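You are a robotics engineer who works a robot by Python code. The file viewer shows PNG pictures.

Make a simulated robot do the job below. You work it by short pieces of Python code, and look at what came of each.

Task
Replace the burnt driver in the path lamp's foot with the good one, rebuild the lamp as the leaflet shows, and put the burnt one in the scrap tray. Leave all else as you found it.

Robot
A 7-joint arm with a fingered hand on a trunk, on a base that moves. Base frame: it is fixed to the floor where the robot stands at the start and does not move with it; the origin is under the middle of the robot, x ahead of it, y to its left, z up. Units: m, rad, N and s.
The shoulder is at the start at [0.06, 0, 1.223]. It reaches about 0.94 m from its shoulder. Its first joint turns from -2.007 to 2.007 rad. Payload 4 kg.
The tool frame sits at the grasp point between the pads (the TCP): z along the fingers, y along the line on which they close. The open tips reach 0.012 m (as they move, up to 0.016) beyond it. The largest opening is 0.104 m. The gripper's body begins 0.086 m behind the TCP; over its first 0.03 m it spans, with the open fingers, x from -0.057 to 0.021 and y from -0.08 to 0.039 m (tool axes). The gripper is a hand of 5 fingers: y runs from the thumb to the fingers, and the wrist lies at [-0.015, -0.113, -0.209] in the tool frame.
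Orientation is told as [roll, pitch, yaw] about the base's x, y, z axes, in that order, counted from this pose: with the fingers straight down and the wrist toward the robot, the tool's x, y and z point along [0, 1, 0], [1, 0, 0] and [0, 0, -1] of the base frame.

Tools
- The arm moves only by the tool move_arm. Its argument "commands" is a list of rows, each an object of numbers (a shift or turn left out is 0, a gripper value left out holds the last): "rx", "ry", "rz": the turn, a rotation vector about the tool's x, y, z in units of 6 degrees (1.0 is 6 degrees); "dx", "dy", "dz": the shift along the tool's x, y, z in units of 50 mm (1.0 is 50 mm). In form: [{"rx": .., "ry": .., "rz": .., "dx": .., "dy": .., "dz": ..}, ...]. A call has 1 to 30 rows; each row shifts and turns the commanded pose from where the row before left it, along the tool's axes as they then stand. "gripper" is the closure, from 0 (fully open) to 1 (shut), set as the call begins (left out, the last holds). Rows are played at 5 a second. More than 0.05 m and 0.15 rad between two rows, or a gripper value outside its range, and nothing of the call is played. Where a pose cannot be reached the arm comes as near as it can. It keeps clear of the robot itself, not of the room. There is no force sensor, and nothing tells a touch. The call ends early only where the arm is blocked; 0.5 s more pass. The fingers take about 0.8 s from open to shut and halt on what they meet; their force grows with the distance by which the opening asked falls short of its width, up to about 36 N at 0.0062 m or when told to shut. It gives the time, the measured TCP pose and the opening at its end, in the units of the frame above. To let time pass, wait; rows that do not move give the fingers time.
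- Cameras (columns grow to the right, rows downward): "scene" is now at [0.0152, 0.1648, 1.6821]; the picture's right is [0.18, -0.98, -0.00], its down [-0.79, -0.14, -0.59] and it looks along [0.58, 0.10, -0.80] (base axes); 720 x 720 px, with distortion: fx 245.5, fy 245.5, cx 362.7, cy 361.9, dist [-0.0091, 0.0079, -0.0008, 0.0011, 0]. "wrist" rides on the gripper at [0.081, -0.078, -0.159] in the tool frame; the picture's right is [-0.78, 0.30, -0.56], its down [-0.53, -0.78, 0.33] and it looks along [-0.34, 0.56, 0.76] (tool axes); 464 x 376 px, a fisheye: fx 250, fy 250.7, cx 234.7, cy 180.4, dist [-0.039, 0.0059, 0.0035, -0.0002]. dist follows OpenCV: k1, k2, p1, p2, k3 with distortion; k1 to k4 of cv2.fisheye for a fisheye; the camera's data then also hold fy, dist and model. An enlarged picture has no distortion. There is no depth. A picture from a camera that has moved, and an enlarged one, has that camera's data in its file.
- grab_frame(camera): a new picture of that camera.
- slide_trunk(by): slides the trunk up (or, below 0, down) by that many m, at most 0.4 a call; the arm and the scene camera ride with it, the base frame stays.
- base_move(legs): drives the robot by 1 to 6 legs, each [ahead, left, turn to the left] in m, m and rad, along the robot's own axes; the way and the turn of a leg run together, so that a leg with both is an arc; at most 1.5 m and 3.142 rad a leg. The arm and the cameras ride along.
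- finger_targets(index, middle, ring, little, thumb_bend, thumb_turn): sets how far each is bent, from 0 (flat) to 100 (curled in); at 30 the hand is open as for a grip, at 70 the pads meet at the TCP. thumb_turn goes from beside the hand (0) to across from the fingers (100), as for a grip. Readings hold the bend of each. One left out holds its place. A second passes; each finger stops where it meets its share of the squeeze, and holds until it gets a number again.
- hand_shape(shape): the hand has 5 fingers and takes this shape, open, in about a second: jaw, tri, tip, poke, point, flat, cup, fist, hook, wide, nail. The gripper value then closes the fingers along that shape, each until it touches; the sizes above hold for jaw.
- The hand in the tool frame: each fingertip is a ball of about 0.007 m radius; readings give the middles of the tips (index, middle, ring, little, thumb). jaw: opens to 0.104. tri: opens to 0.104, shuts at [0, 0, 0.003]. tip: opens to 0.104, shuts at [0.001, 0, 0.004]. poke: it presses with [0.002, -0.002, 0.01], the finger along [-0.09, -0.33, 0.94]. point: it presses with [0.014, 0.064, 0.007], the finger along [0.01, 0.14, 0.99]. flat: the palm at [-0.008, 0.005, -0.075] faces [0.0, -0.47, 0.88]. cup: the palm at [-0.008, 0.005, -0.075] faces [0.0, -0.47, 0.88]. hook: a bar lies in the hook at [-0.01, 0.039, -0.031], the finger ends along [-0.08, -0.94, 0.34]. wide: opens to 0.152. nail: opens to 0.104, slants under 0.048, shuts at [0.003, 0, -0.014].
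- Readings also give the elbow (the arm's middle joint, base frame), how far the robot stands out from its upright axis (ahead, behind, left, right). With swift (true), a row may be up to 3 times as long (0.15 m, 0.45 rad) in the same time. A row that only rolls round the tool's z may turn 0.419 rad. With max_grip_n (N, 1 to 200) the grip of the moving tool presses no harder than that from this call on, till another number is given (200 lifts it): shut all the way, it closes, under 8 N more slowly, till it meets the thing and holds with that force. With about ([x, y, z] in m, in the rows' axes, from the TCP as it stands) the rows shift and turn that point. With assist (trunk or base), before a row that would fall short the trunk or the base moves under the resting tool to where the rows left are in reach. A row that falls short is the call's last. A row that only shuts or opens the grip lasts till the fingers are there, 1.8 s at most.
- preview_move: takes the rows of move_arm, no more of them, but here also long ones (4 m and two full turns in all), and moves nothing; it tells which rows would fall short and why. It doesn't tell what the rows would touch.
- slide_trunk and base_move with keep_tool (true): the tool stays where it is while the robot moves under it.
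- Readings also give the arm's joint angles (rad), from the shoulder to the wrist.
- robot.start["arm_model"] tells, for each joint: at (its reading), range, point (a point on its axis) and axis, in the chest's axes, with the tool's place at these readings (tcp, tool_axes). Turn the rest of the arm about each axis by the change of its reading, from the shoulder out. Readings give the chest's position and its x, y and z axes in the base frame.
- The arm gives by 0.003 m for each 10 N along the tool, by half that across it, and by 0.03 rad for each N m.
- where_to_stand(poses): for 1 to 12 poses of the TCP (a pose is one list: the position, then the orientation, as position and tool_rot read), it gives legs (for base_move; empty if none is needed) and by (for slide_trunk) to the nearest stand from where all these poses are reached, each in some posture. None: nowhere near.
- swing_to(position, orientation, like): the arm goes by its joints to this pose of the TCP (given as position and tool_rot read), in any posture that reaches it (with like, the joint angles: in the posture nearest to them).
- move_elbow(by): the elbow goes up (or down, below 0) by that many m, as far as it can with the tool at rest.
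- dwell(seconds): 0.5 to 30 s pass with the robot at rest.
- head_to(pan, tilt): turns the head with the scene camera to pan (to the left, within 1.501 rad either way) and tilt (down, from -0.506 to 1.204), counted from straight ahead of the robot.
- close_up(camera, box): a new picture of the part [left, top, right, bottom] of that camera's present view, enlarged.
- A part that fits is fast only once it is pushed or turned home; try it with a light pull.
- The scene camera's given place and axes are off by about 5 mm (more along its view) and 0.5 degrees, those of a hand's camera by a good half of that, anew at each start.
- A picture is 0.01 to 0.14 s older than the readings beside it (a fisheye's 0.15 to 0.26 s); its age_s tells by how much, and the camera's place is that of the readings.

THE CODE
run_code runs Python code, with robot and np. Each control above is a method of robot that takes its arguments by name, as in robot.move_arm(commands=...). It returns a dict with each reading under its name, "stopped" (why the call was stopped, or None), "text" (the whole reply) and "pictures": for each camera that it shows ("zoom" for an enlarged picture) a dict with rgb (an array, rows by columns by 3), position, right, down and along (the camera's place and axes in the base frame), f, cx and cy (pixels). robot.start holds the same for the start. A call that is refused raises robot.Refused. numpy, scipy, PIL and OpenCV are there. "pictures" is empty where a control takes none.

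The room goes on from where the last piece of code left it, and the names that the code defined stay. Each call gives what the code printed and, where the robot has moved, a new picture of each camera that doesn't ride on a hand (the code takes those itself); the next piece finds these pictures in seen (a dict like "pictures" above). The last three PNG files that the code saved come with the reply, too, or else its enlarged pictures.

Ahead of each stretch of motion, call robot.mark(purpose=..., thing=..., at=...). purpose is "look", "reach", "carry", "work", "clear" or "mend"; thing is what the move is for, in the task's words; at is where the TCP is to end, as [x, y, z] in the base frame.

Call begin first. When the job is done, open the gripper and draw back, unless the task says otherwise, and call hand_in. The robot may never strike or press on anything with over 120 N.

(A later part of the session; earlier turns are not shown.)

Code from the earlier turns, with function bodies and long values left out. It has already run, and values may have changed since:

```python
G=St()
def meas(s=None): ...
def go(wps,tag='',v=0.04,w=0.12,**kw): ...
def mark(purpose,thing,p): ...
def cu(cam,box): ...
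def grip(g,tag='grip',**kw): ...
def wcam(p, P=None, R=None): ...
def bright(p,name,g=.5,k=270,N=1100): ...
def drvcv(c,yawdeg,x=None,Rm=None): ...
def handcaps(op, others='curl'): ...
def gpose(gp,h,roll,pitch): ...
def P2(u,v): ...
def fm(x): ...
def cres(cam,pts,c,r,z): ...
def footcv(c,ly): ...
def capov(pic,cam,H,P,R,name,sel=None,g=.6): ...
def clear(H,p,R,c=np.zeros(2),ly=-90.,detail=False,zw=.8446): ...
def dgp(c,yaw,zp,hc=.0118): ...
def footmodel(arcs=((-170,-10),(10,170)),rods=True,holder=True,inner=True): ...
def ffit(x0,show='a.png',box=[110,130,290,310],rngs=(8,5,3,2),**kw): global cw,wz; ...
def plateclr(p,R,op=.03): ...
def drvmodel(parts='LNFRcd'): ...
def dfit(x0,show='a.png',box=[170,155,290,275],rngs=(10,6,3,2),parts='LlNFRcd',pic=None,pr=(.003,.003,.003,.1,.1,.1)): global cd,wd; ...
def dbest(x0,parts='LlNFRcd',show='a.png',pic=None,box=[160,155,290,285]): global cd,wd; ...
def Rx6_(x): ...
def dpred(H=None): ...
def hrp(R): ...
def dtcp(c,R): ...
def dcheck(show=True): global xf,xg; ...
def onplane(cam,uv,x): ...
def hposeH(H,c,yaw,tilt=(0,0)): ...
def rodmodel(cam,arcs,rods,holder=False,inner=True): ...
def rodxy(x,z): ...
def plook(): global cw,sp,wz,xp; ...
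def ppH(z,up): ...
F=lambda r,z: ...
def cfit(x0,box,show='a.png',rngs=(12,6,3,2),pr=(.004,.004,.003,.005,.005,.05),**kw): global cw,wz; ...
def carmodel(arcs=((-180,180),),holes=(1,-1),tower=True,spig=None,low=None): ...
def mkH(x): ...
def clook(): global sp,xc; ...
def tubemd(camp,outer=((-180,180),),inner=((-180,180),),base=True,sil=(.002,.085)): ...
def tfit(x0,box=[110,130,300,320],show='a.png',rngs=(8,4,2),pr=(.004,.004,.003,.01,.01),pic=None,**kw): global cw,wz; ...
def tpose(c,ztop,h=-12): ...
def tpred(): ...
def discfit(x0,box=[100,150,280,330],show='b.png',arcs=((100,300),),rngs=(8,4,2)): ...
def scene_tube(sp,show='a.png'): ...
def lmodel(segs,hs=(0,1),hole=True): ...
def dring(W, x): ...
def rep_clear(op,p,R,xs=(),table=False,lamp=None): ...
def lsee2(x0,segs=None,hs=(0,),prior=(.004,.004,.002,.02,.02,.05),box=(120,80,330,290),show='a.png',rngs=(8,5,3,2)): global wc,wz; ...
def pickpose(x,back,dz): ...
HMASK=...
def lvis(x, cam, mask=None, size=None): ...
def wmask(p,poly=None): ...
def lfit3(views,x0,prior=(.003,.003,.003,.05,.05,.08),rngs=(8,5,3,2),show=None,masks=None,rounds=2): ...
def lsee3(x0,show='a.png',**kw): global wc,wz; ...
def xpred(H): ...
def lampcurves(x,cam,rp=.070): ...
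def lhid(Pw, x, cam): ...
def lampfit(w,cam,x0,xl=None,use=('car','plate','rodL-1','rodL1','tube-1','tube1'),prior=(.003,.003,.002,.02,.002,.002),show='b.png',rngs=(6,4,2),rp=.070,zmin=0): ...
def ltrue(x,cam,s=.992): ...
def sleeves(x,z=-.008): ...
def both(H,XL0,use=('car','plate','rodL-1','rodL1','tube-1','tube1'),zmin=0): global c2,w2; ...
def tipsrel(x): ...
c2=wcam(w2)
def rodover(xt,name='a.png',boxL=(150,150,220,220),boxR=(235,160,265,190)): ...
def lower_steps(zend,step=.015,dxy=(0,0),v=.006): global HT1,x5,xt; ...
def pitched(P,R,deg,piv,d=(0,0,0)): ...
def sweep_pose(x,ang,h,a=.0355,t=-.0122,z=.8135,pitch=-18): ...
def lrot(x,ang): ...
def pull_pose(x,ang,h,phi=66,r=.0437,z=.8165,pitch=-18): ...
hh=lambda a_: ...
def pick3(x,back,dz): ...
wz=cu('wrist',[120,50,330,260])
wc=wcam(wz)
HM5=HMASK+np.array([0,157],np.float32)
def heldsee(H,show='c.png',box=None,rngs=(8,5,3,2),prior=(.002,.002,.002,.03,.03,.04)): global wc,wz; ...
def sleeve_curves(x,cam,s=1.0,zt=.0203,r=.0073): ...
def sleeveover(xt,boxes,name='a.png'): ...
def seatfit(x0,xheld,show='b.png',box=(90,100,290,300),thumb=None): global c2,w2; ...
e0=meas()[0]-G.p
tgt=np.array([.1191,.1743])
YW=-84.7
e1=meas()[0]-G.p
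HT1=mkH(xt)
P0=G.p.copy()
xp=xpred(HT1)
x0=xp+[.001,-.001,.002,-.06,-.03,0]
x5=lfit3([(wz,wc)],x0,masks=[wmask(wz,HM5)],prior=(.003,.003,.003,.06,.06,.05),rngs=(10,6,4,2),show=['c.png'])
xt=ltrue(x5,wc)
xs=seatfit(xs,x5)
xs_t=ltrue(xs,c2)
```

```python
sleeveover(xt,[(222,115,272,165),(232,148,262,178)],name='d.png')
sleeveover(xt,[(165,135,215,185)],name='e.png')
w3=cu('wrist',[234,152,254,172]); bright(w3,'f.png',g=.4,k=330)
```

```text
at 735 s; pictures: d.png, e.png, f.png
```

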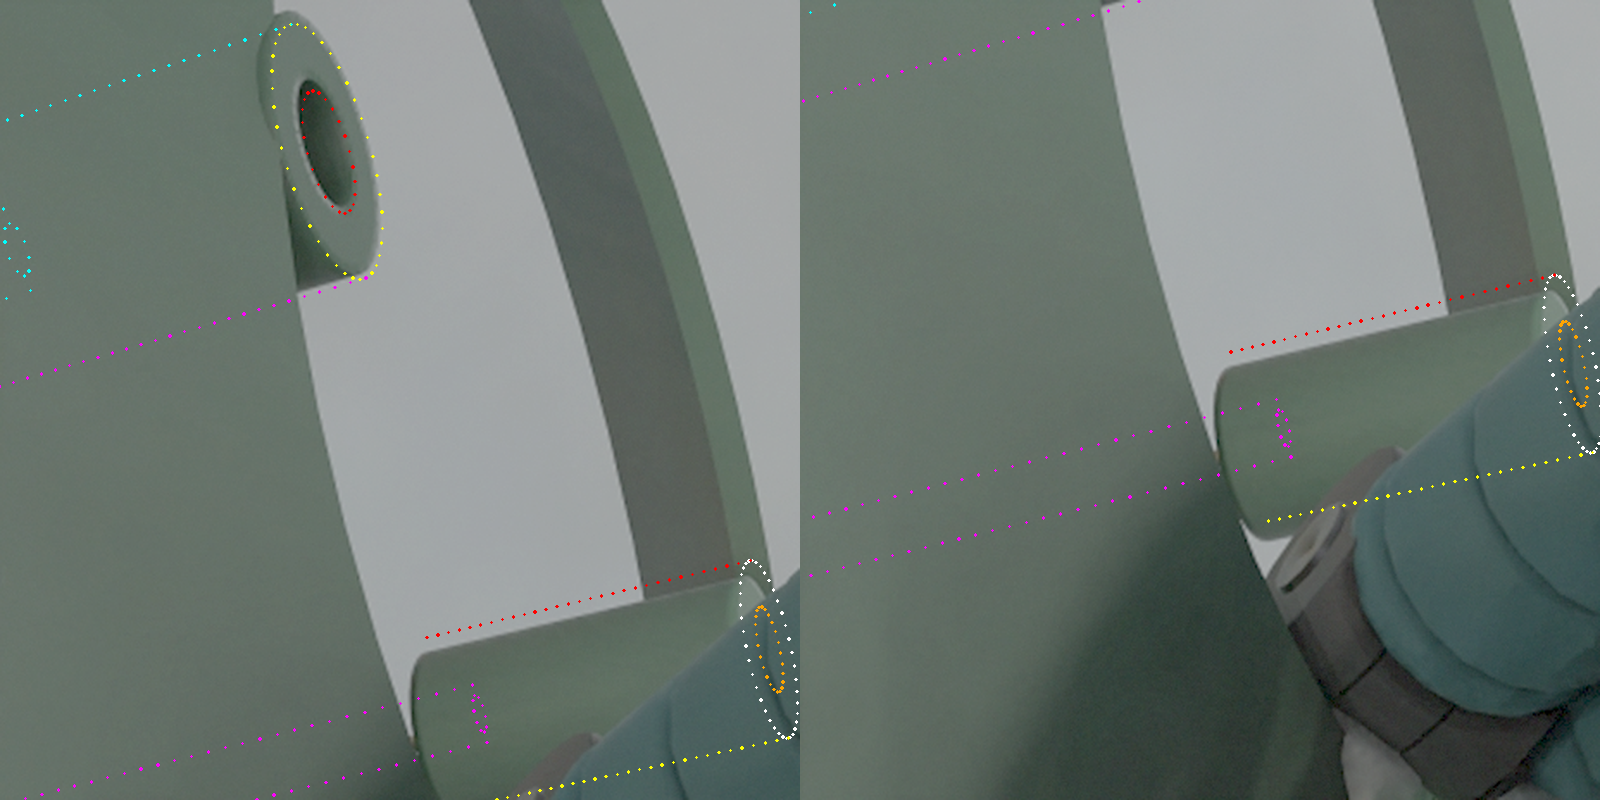

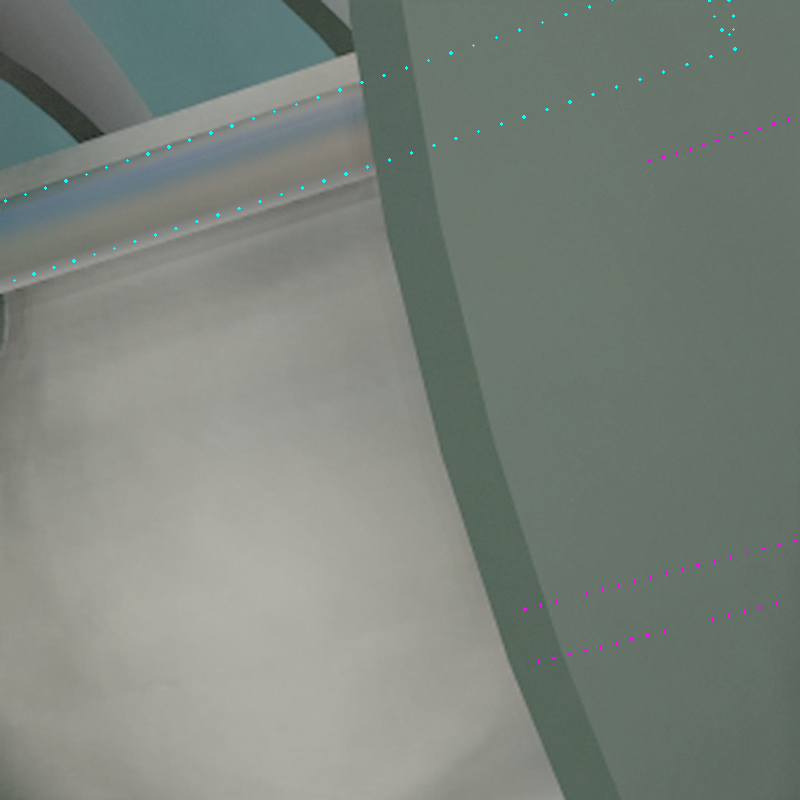

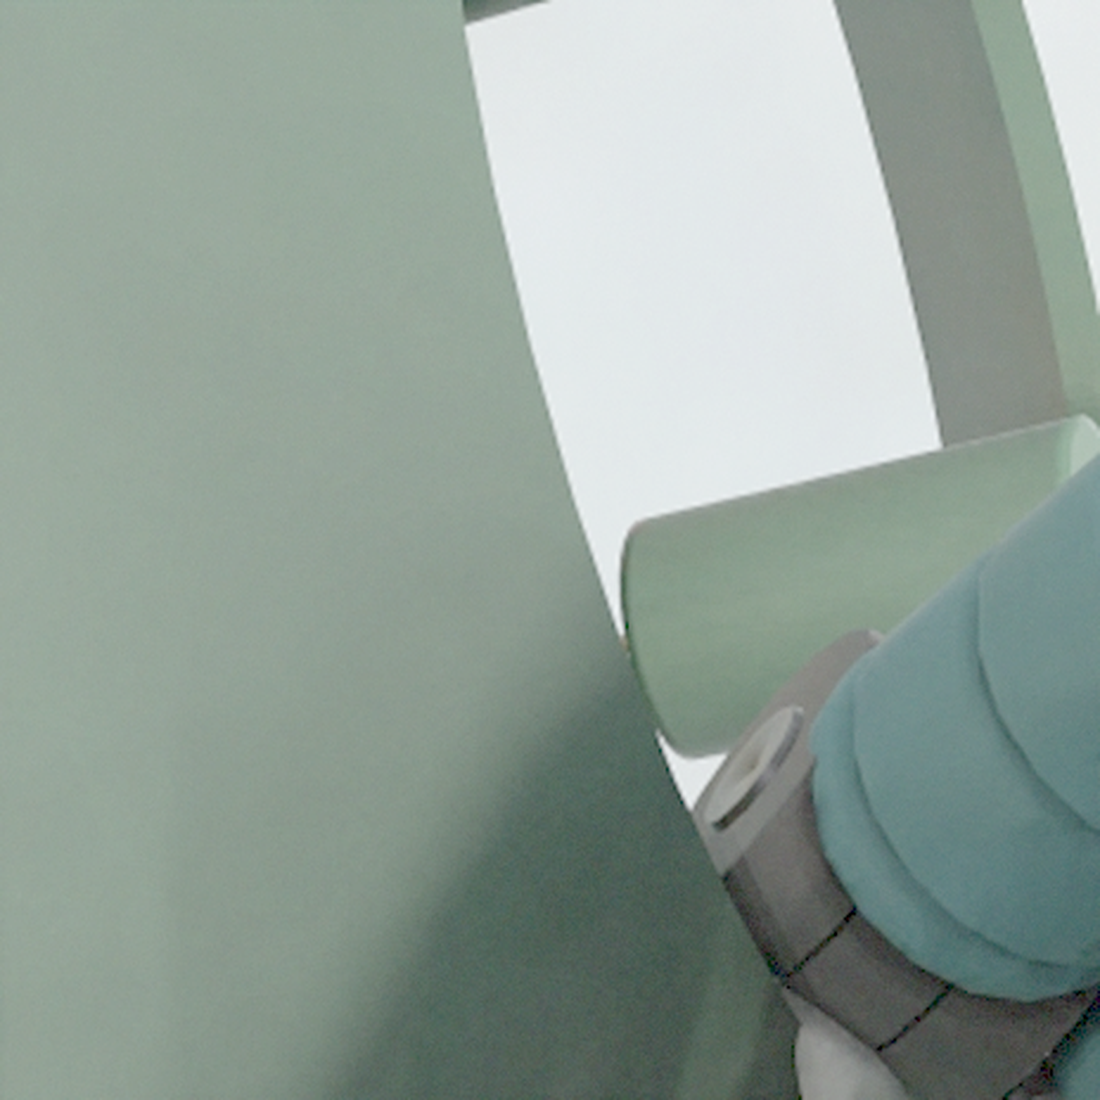

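```python
xt[5]=np.radians(-84.4); HT2=mkH(xt)
go([hposeH(HT2,xt[:3]+[-.0018,-.0007,.0005],-85.1,np.degrees(xt[3:5])+[.5,.8])],'slide',v=.0012,w=.01)
x5,xt=heldsee(HT2,show='c.png',rngs=(10,6,4,2),prior=(.003,.003,.003,.06,.06,.05)); print(np.round(sleeves(xt),4))
xs=seatfit(xs,x5,show=None); xs_t=ltrue(xs,c2); print(np.round((np.array(sleeves(xt))-np.array(sleeves(xs_t,.0205)))*1e3,1))
w3=cu('wrist',[234,152,254,172]); bright(w3,'f.png',g=.4,k=330)
```

```text
slide t 735.6 stop None pos [0.0525 0.1721 0.9572] err mm [-0.2  1.6  2.9] rot [-0.51 -0.43  0.43] open 0.0134 q [-0.26  0.98 -0.52  1.96  0.06 -0.65 -0.11] elb [-0.1   0.47  1.42]
  louvre [0.1198 0.1725 0.9667] [ -2.7  -3.6 -83.7] (197, 0.32)
  held true [0.1188 0.1738 0.9673] [0.002, 0.0057, 0.0007] [0.0022, -0.0118, 0.0015]
[[0.1148 0.2148 0.9571]
 [0.1238 0.132  0.9615]]
  louvre [0.1159 0.174  0.8853] [  0.6   0.5 -85.2] (255, 0.24)
[[ 3.1 -1.8 49.6]
 [ 5.2 -1.5 55. ]]
at 736 s; pictures: scene, c.png, f.png
```

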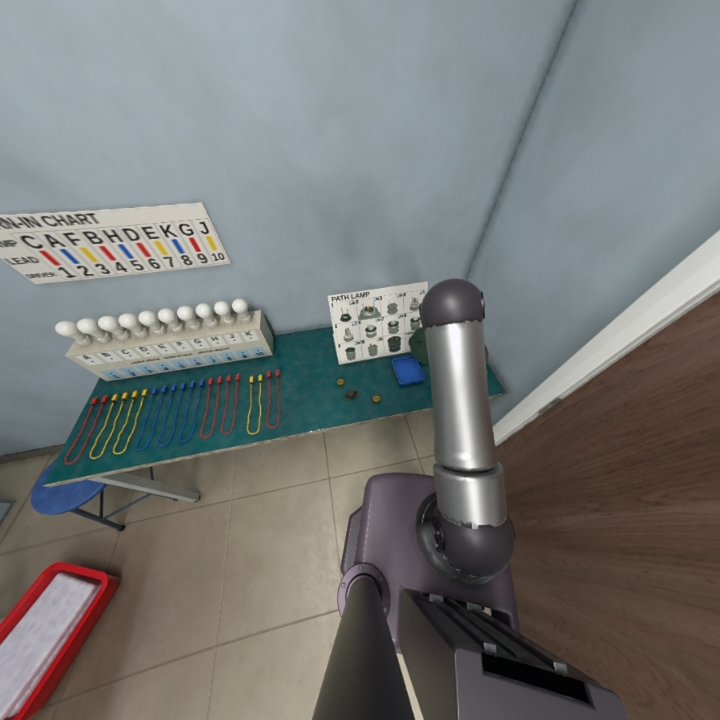

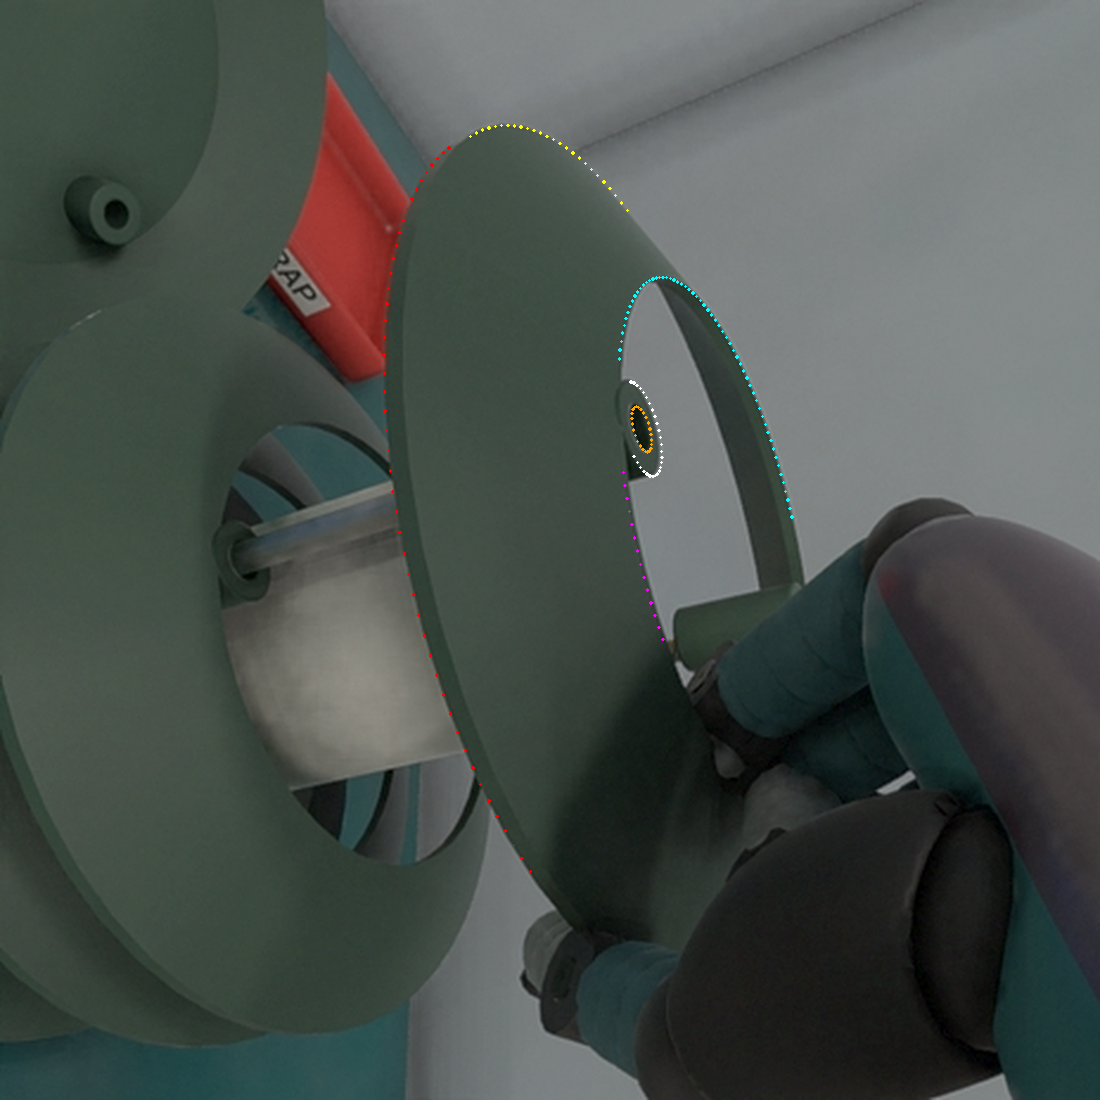

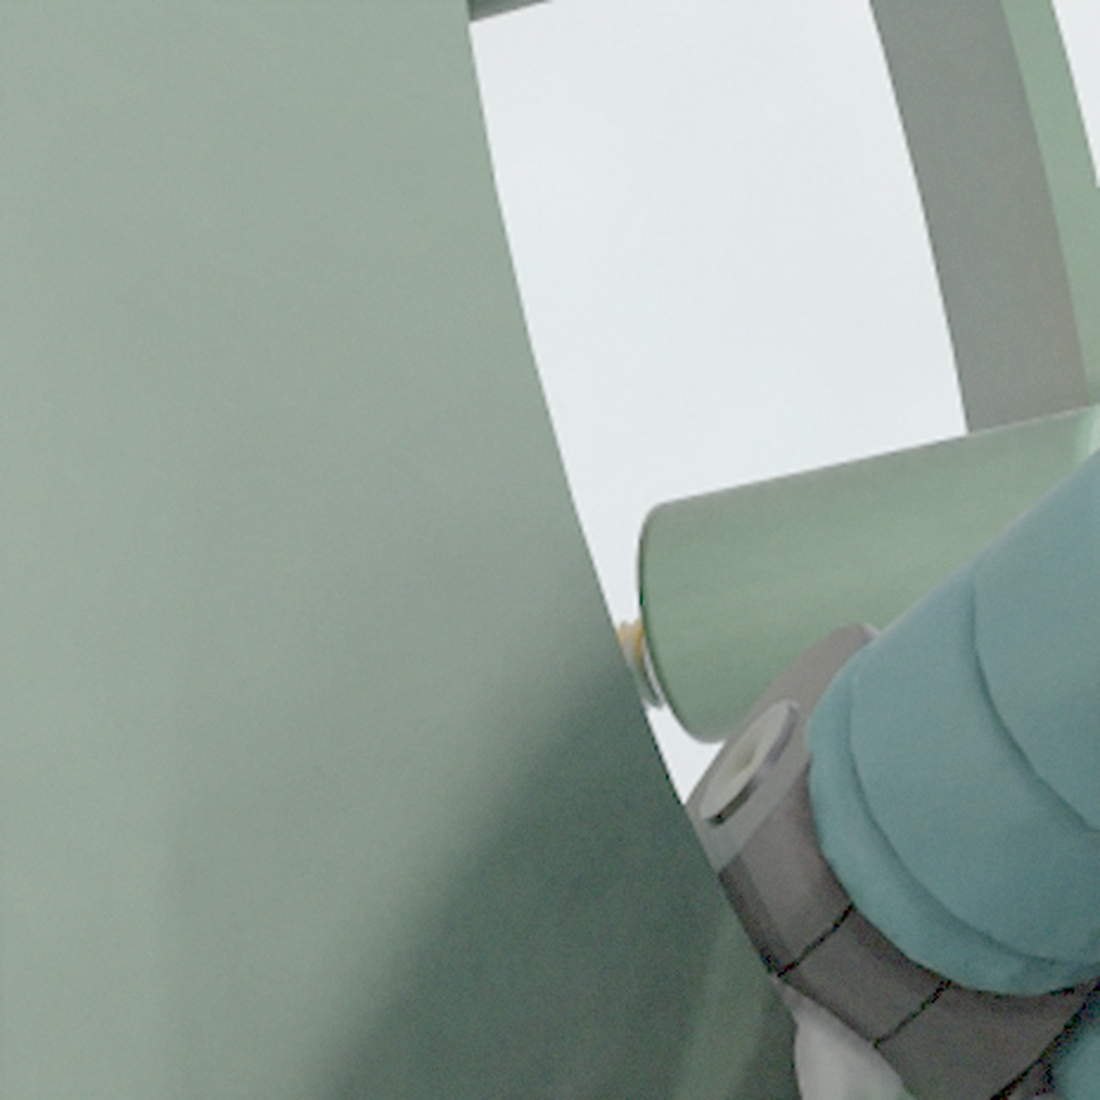

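```python
HT2=mkH(xt)
go([(G.p+[0,0,.006],G.R)],'unload',v=.003)
x5,xt=heldsee(HT2,show='c.png',rngs=(12,8,4,2),prior=(.003,.003,.003,.06,.06,.05)); print(np.round(sleeves(xt),4))
xs=seatfit(xs+[.001,0,.002,0,0,0],x5,show=None); xs_t=ltrue(xs,c2); print(np.round((np.array(sleeves(xt))-np.array(sleeves(xs_t,.0205)))*1e3,1),xs_t[:3])
sleeveover(xt,[(222,115,272,165),(165,135,215,185)],name='d.png')
w3=cu('wrist',[234,152,254,172]); bright(w3,'f.png',g=.4,k=330)
```

```text
unload t 736.7 stop None pos [0.0541 0.1712 0.9609] err mm [1.4 0.7 0.6] rot [-0.26 -0.02  0.17] open 0.0138 q [-0.26  0.96 -0.53  1.96  0.06 -0.62 -0.11] elb [-0.1   0.47  1.42]
  louvre [0.1185 0.1744 0.9723] [  0.2  -1.6 -82. ] (179, 0.22)
  held true [0.1176 0.1757 0.9728] [0.0013, 0.007, 0.0014] [0.0008, -0.0102, 0.002]
[[0.1121 0.217  0.9648]
 [0.1236 0.1344 0.9648]]
  louvre [0.1172 0.1743 0.8877] [  0.2  -0.1 -84.9] (279, 0.25)
[[-0.4 -0.  55.3]
 [ 3.7  0.4 55.5]] [0.1162 0.1756 0.8889]
at 737 s; pictures: scene, c.png, d.png, f.png
```

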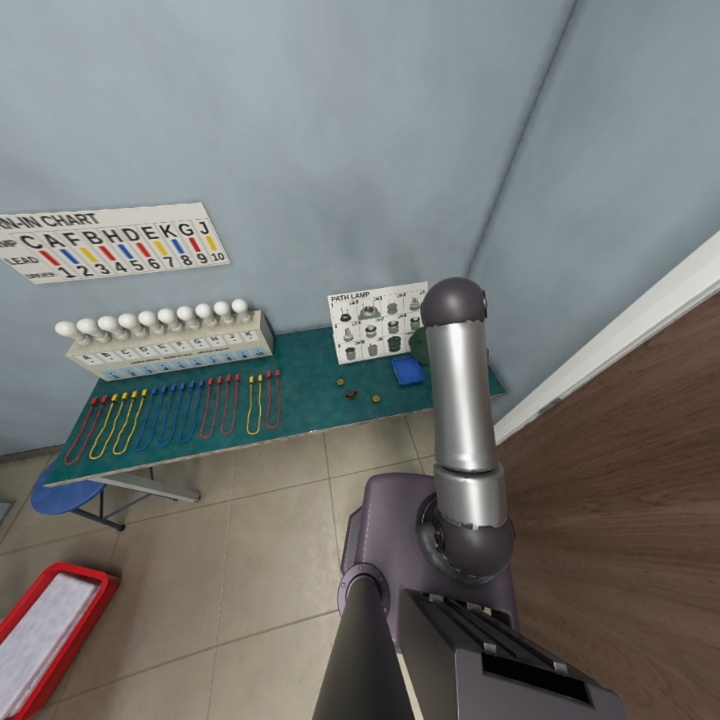

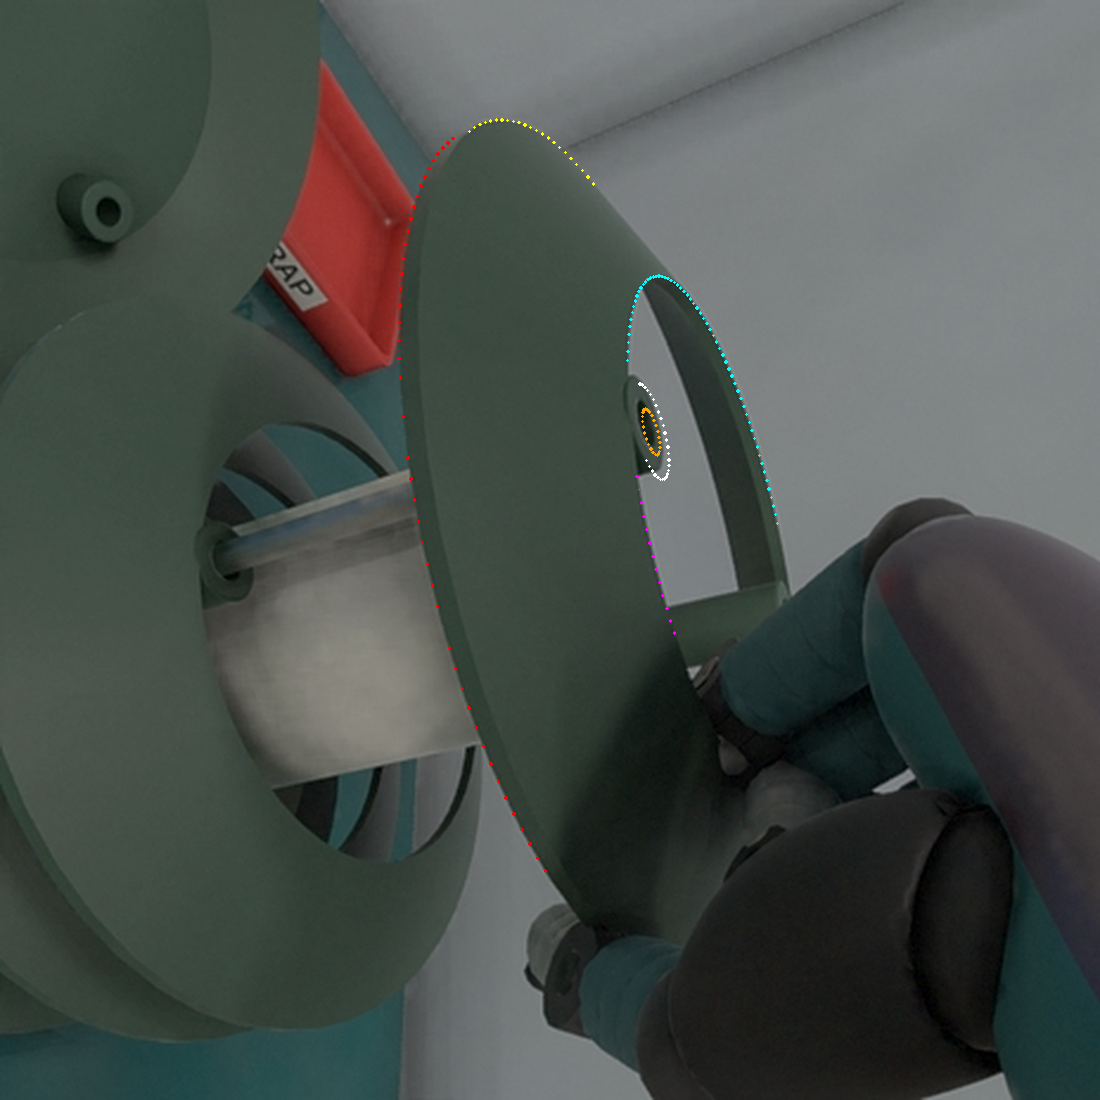

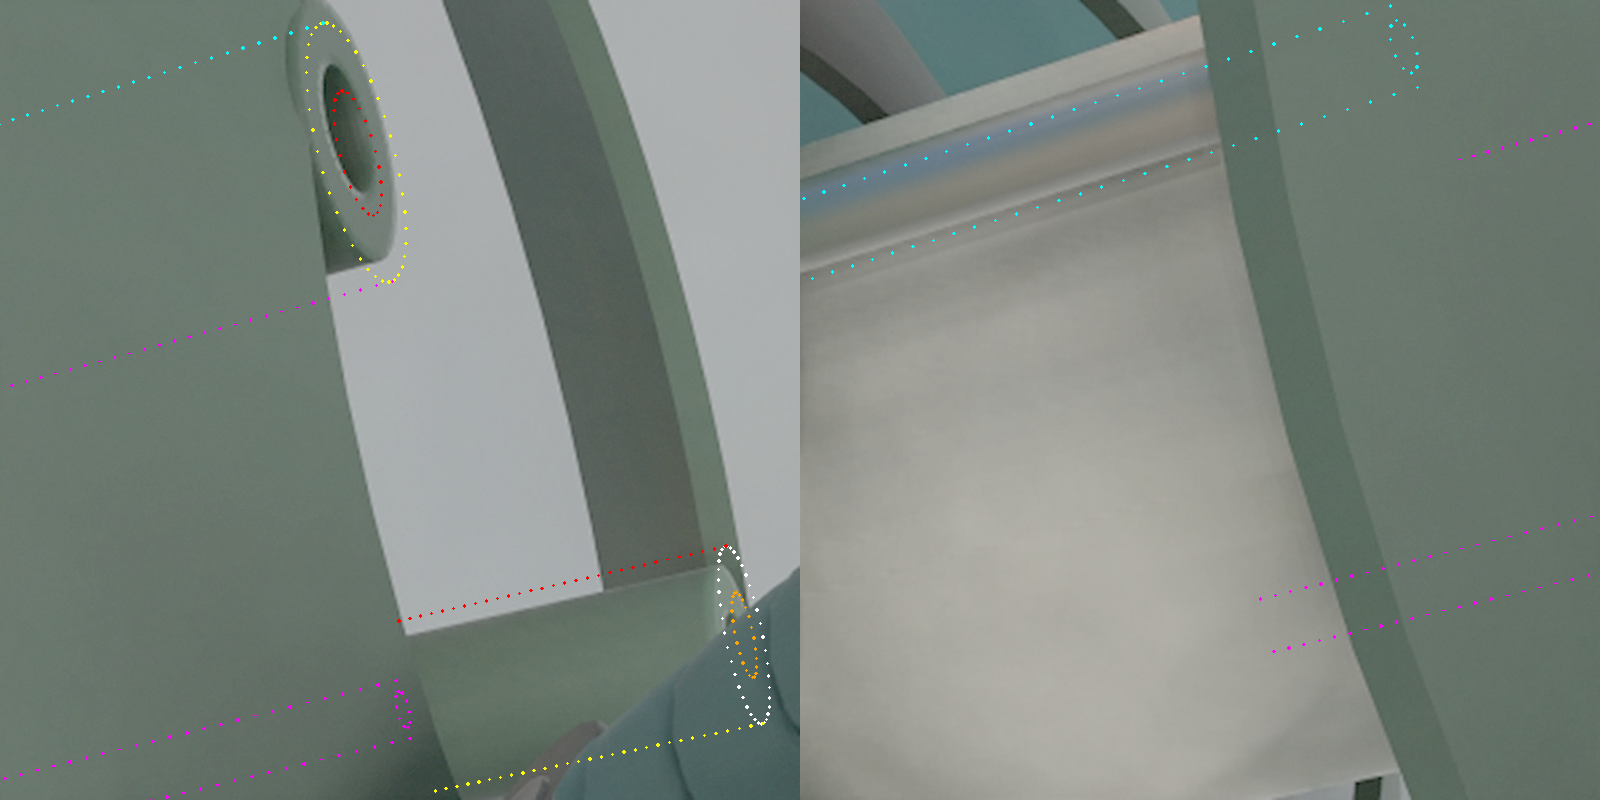

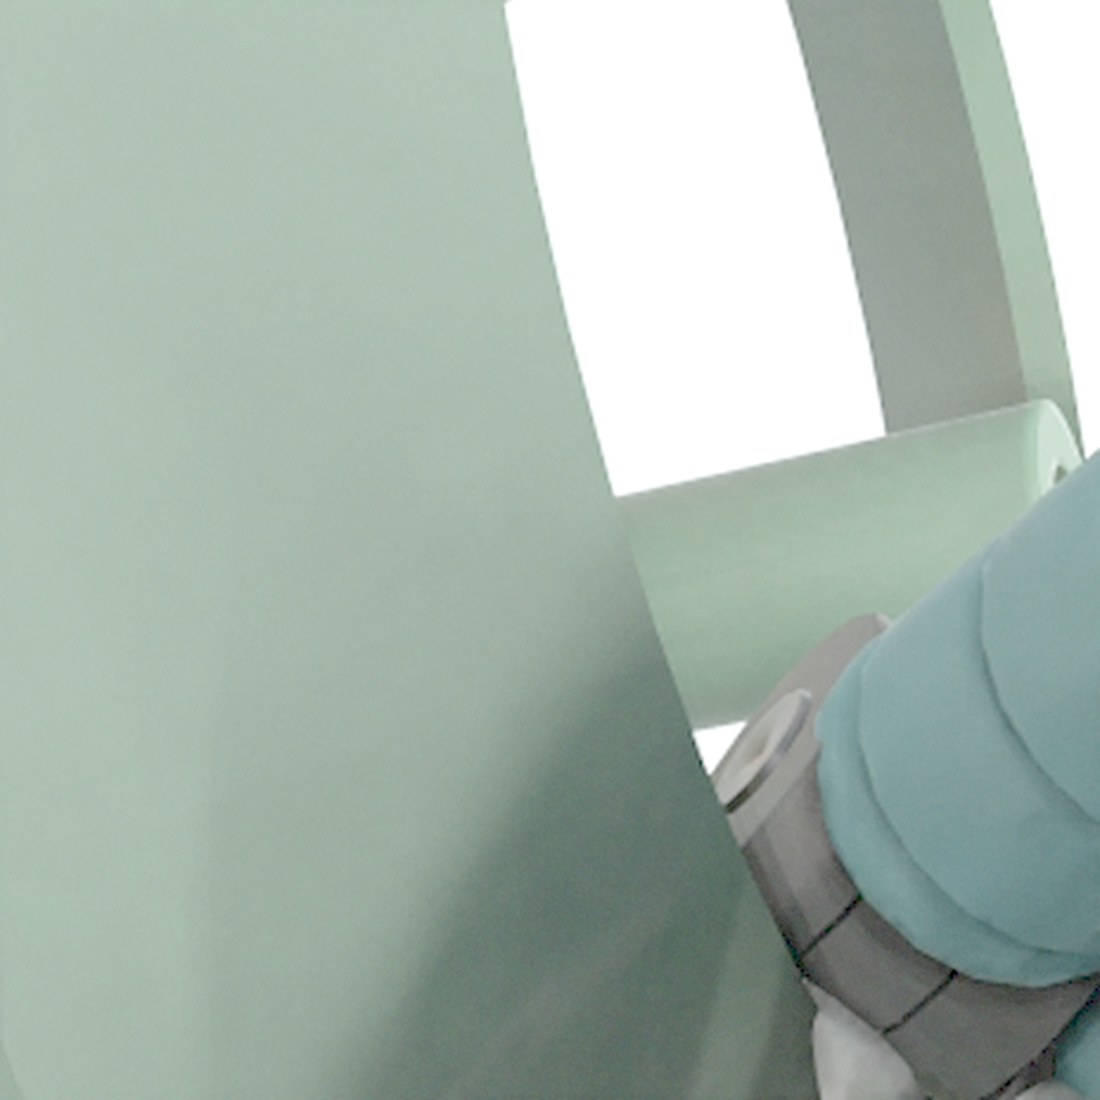

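```python
xt[5]=np.radians(-84.2); HT2=mkH(xt)
go([hposeH(HT2,xt[:3]+[0,0,.0035],-84.2,(0,-1.2))+(.003,),hposeH(HT2,xt[:3]+[-.001,-.0004,.004],-85.0,(0,-.3))+(.002,)],'free',w=.02)
x5,xt=heldsee(HT2,show='c.png',rngs=(8,4,2),prior=(.003,.003,.003,.06,.06,.05)); print(np.round(sleeves(xt),4))
xs=seatfit(xs,x5,show=None); xs_t=ltrue(xs,c2); print(np.round((np.array(sleeves(xt))-np.array(sleeves(xs_t,.0205)))*1e3,1),xs_t[:3])
sleeveover(xt,[(222,115,272,165),(165,135,215,185)],name='d.png')
```

```text
free t 737.9 stop None pos [0.0518 0.1728 0.9679] err mm [0.4 1.8 2.1] rot [ 0.24 -0.08  0.03] open 0.0139 q [-0.28  0.93 -0.54  1.96  0.07 -0.57 -0.12] elb [-0.11  0.48  1.43]
  louvre [0.1172 0.1762 0.9742] [  3.    2.6 -88.6] (186, 0.23)
  held true [0.1163 0.1775 0.9748] [0.0016, 0.0078, 0.0022] [0.0, -0.0079, 0.0008]
[[0.1149 0.2196 0.969 ]
 [0.1169 0.1363 0.9645]]
  louvre [0.1183 0.1735 0.8866] [ -0.2   0.  -85.2] (285, 0.23)
[[ 1.   3.1 60.8]
 [-4.   2.9 56. ]] [0.1174 0.1749 0.8879]
at 738 s; pictures: scene, c.png, d.png
```

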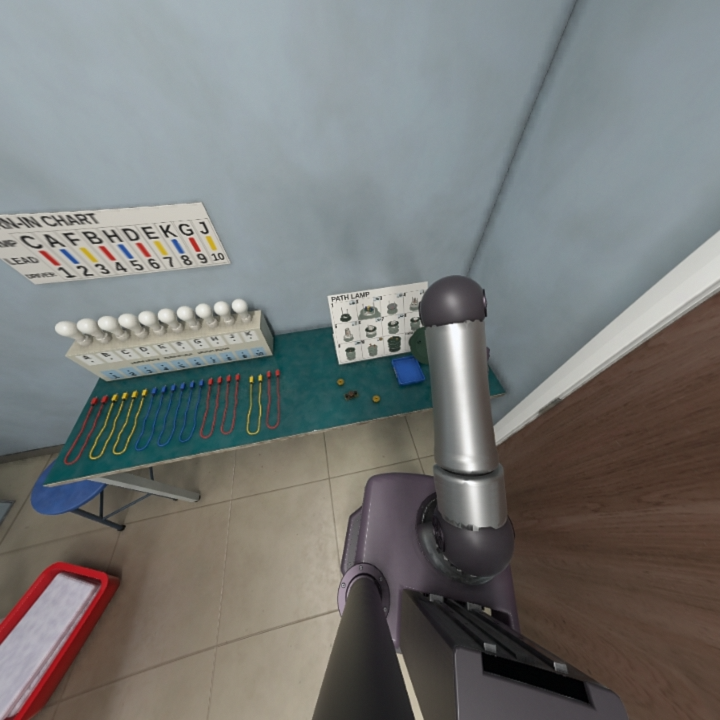

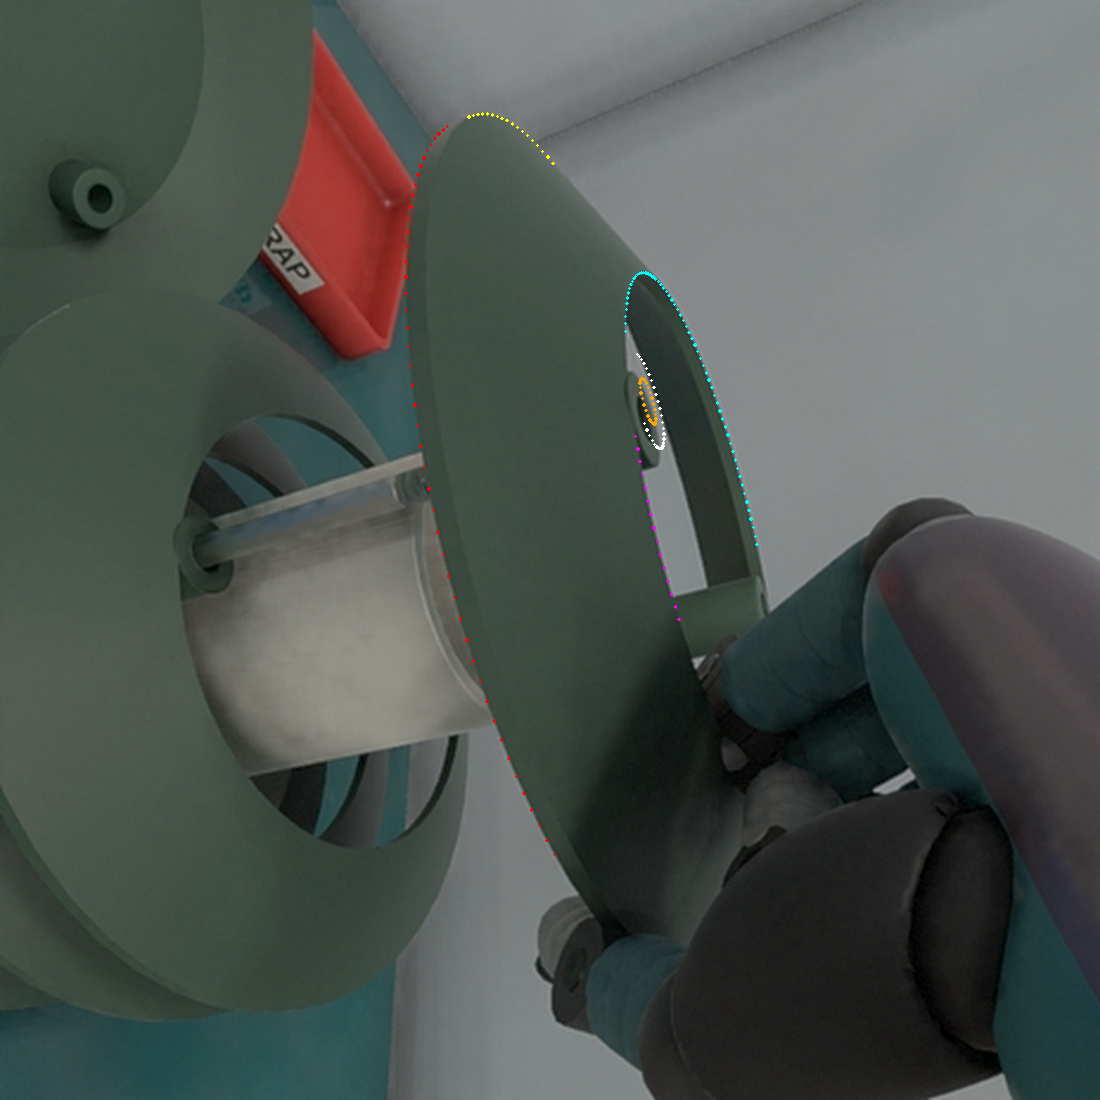

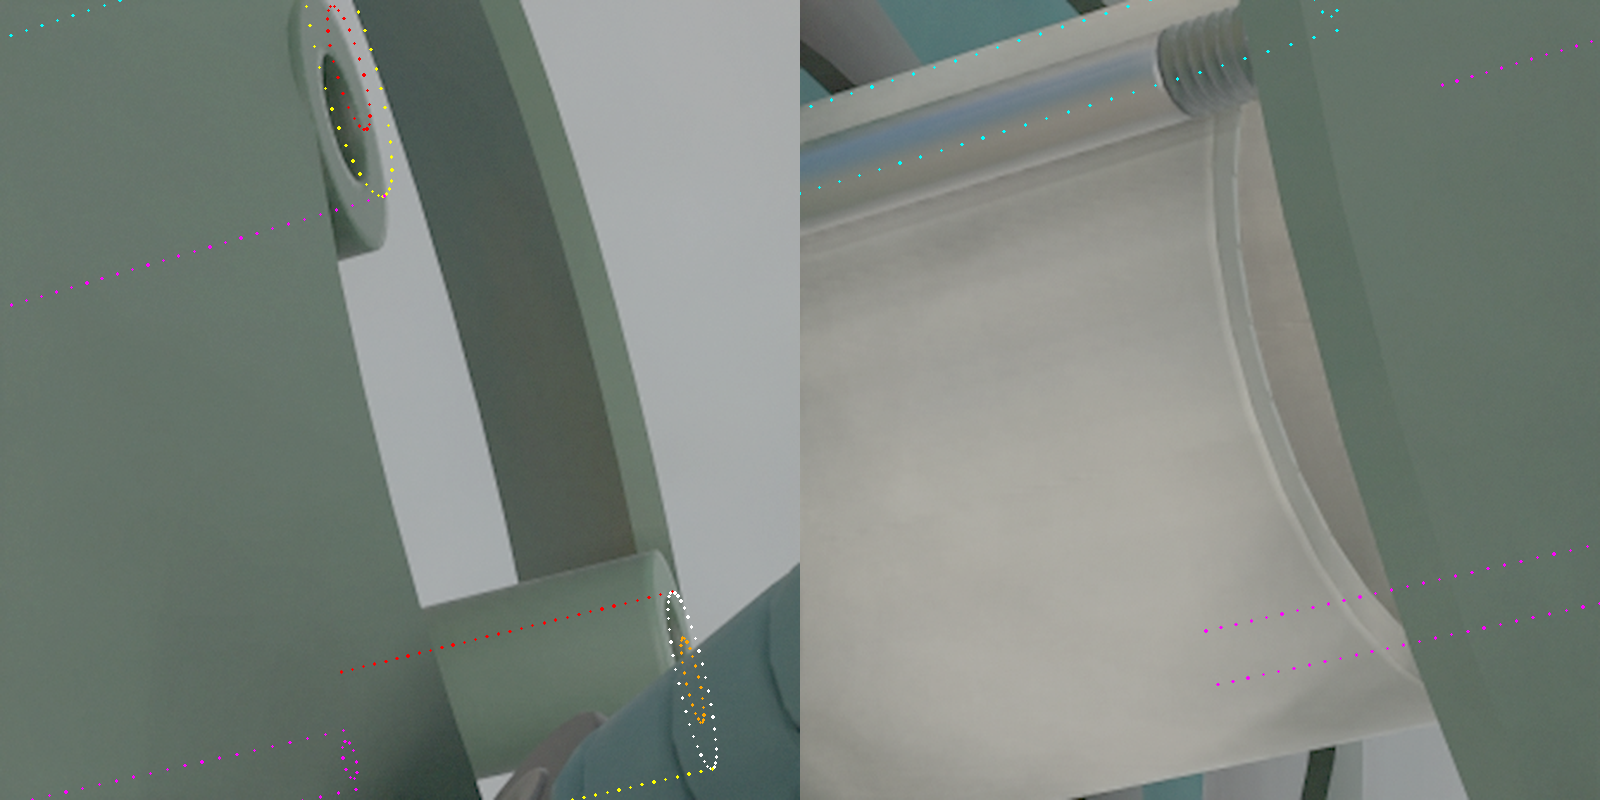

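```python
xt[5]=np.radians(-83.3); HT2=mkH(xt)
mark('mend','louvre',G.p+[0,0,.012])
go([hposeH(HT2,xt[:3]+[0,0,.006],-83.6,(2,2))+(.004,),hposeH(HT2,[.118,.175,xt[2]+.014],-85,(-2.5,0))+(.004,)],'up',w=.04)
grip(1.0,max_grip_n=17)
BOX5=[130,50,340,260]; HM5=HMASK+np.array([-52,157],np.float32)
wz=cu('wrist',BOX5); wc=wcam(wz); bright(wz,'a.png')
res=[]
for tl in((-2,0),(2,1),(6,2),(9,0)):
    try: res.append(lfit3([(wz,wc)],np.r_[.119,.175,.988,np.radians(tl),np.radians(-83)],masks=[wmask(wz,HM5)],prior=(.005,.005,.005,.1,.1,.1),rngs=(20,12,6,3)))
    except Exception as e: print(e)
```

```text
up t 739.4 stop None pos [0.0543 0.1702 0.9787] err mm [0.9 0.9 1.2] rot [-0.04  0.03  0.12] open 0.0152 q [-0.39  0.99 -0.62  1.98  0.24 -0.65 -0.18] elb [-0.09  0.51  1.42]
grip t 739.8 stop None pos [0.0541 0.1701 0.9786] err mm [0.7 0.8 1.1] rot [-0.07  0.28 -0.03] open 0.0139 q [-0.39  0.99 -0.62  1.98  0.24 -0.65 -0.18] elb [-0.1   0.51  1.42]
   tips [[0.0024, 0.0072, 0.0016], [-0.0076, -0.0022, -0.0588], [-0.0252, -0.0044, -0.0644], [-0.0373, -0.0049, -0.0694], [0.0017, -0.0074, -0.0006]] [71.0, 100.0, 100.0, 100.0, 66.0, 100.0]
  louvre [0.1191 0.175  0.9879] [ -0.3   0.5 -82.2] (185, 0.23)
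  louvre [0.1191 0.175  0.9879] [ -0.3   0.5 -82.3] (186, 0.23)
  louvre [0.119  0.1751 0.9879] [ -0.3   0.5 -75.6] (193, 0.25)
  louvre [0.1174 0.175  0.9936] [  2.7   7.7 -80.1] (106, 0.26)
at 740 s; pictures: scene, a.png
```

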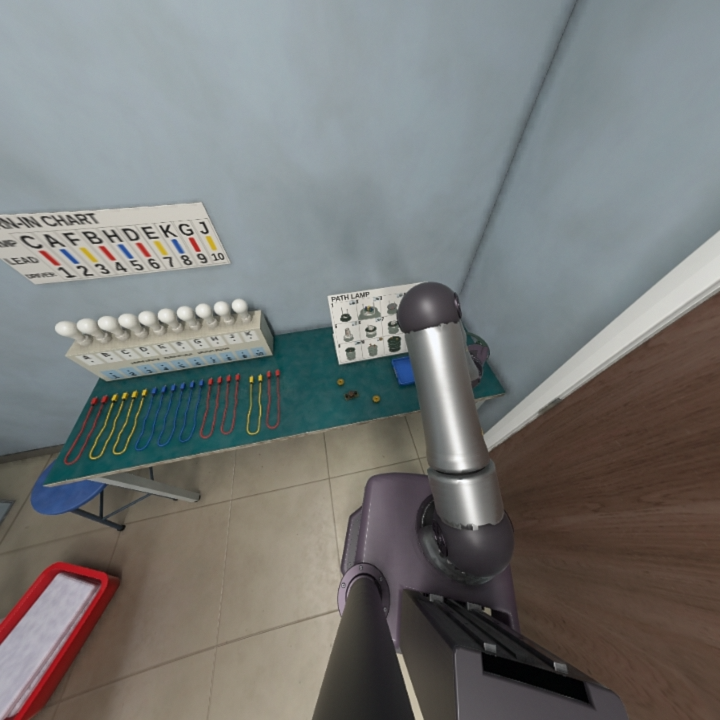

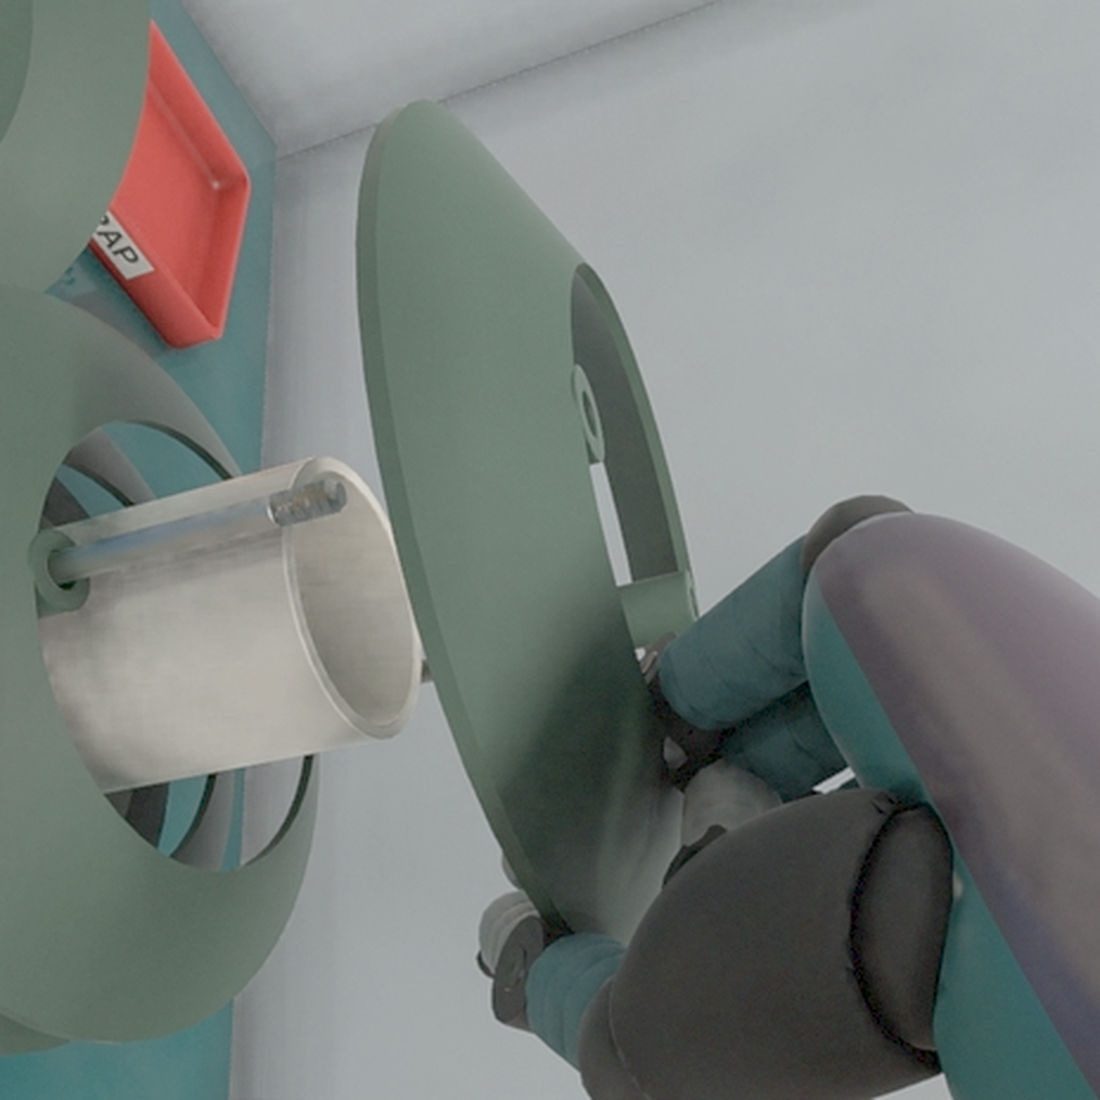

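```python
x5=res[0].copy(); x5[5]=np.radians(-83.5); xt=ltrue(x5,wc); print(xt[:3],hrp(G.R))
xs=seatfit(xs,x5,show='b.png'); xs_t=ltrue(xs,c2); print(np.round((np.array(sleeves(xt))-np.array(sleeves(xs_t,.0205)))*1e3,1),xs_t[:3])
sleeveover(xt,[(224,110,274,160),(172,128,222,178)],name='d.png')
sleeveover(xt,[(232,145,262,175),(196,158,226,188)],name='e.png')
```

```text
[0.1182 0.1764 0.9883] [-29.5 -32.9  19.6]
  louvre [0.1177 0.174  0.8876] [  0.1  -0.3 -84.6] (278, 0.24)
[[ 0.6  0.9 70.7]
 [ 2.2  1.1 71.2]] [0.1169 0.1754 0.8888]
at 740 s; pictures: b.png, d.png, e.png
```

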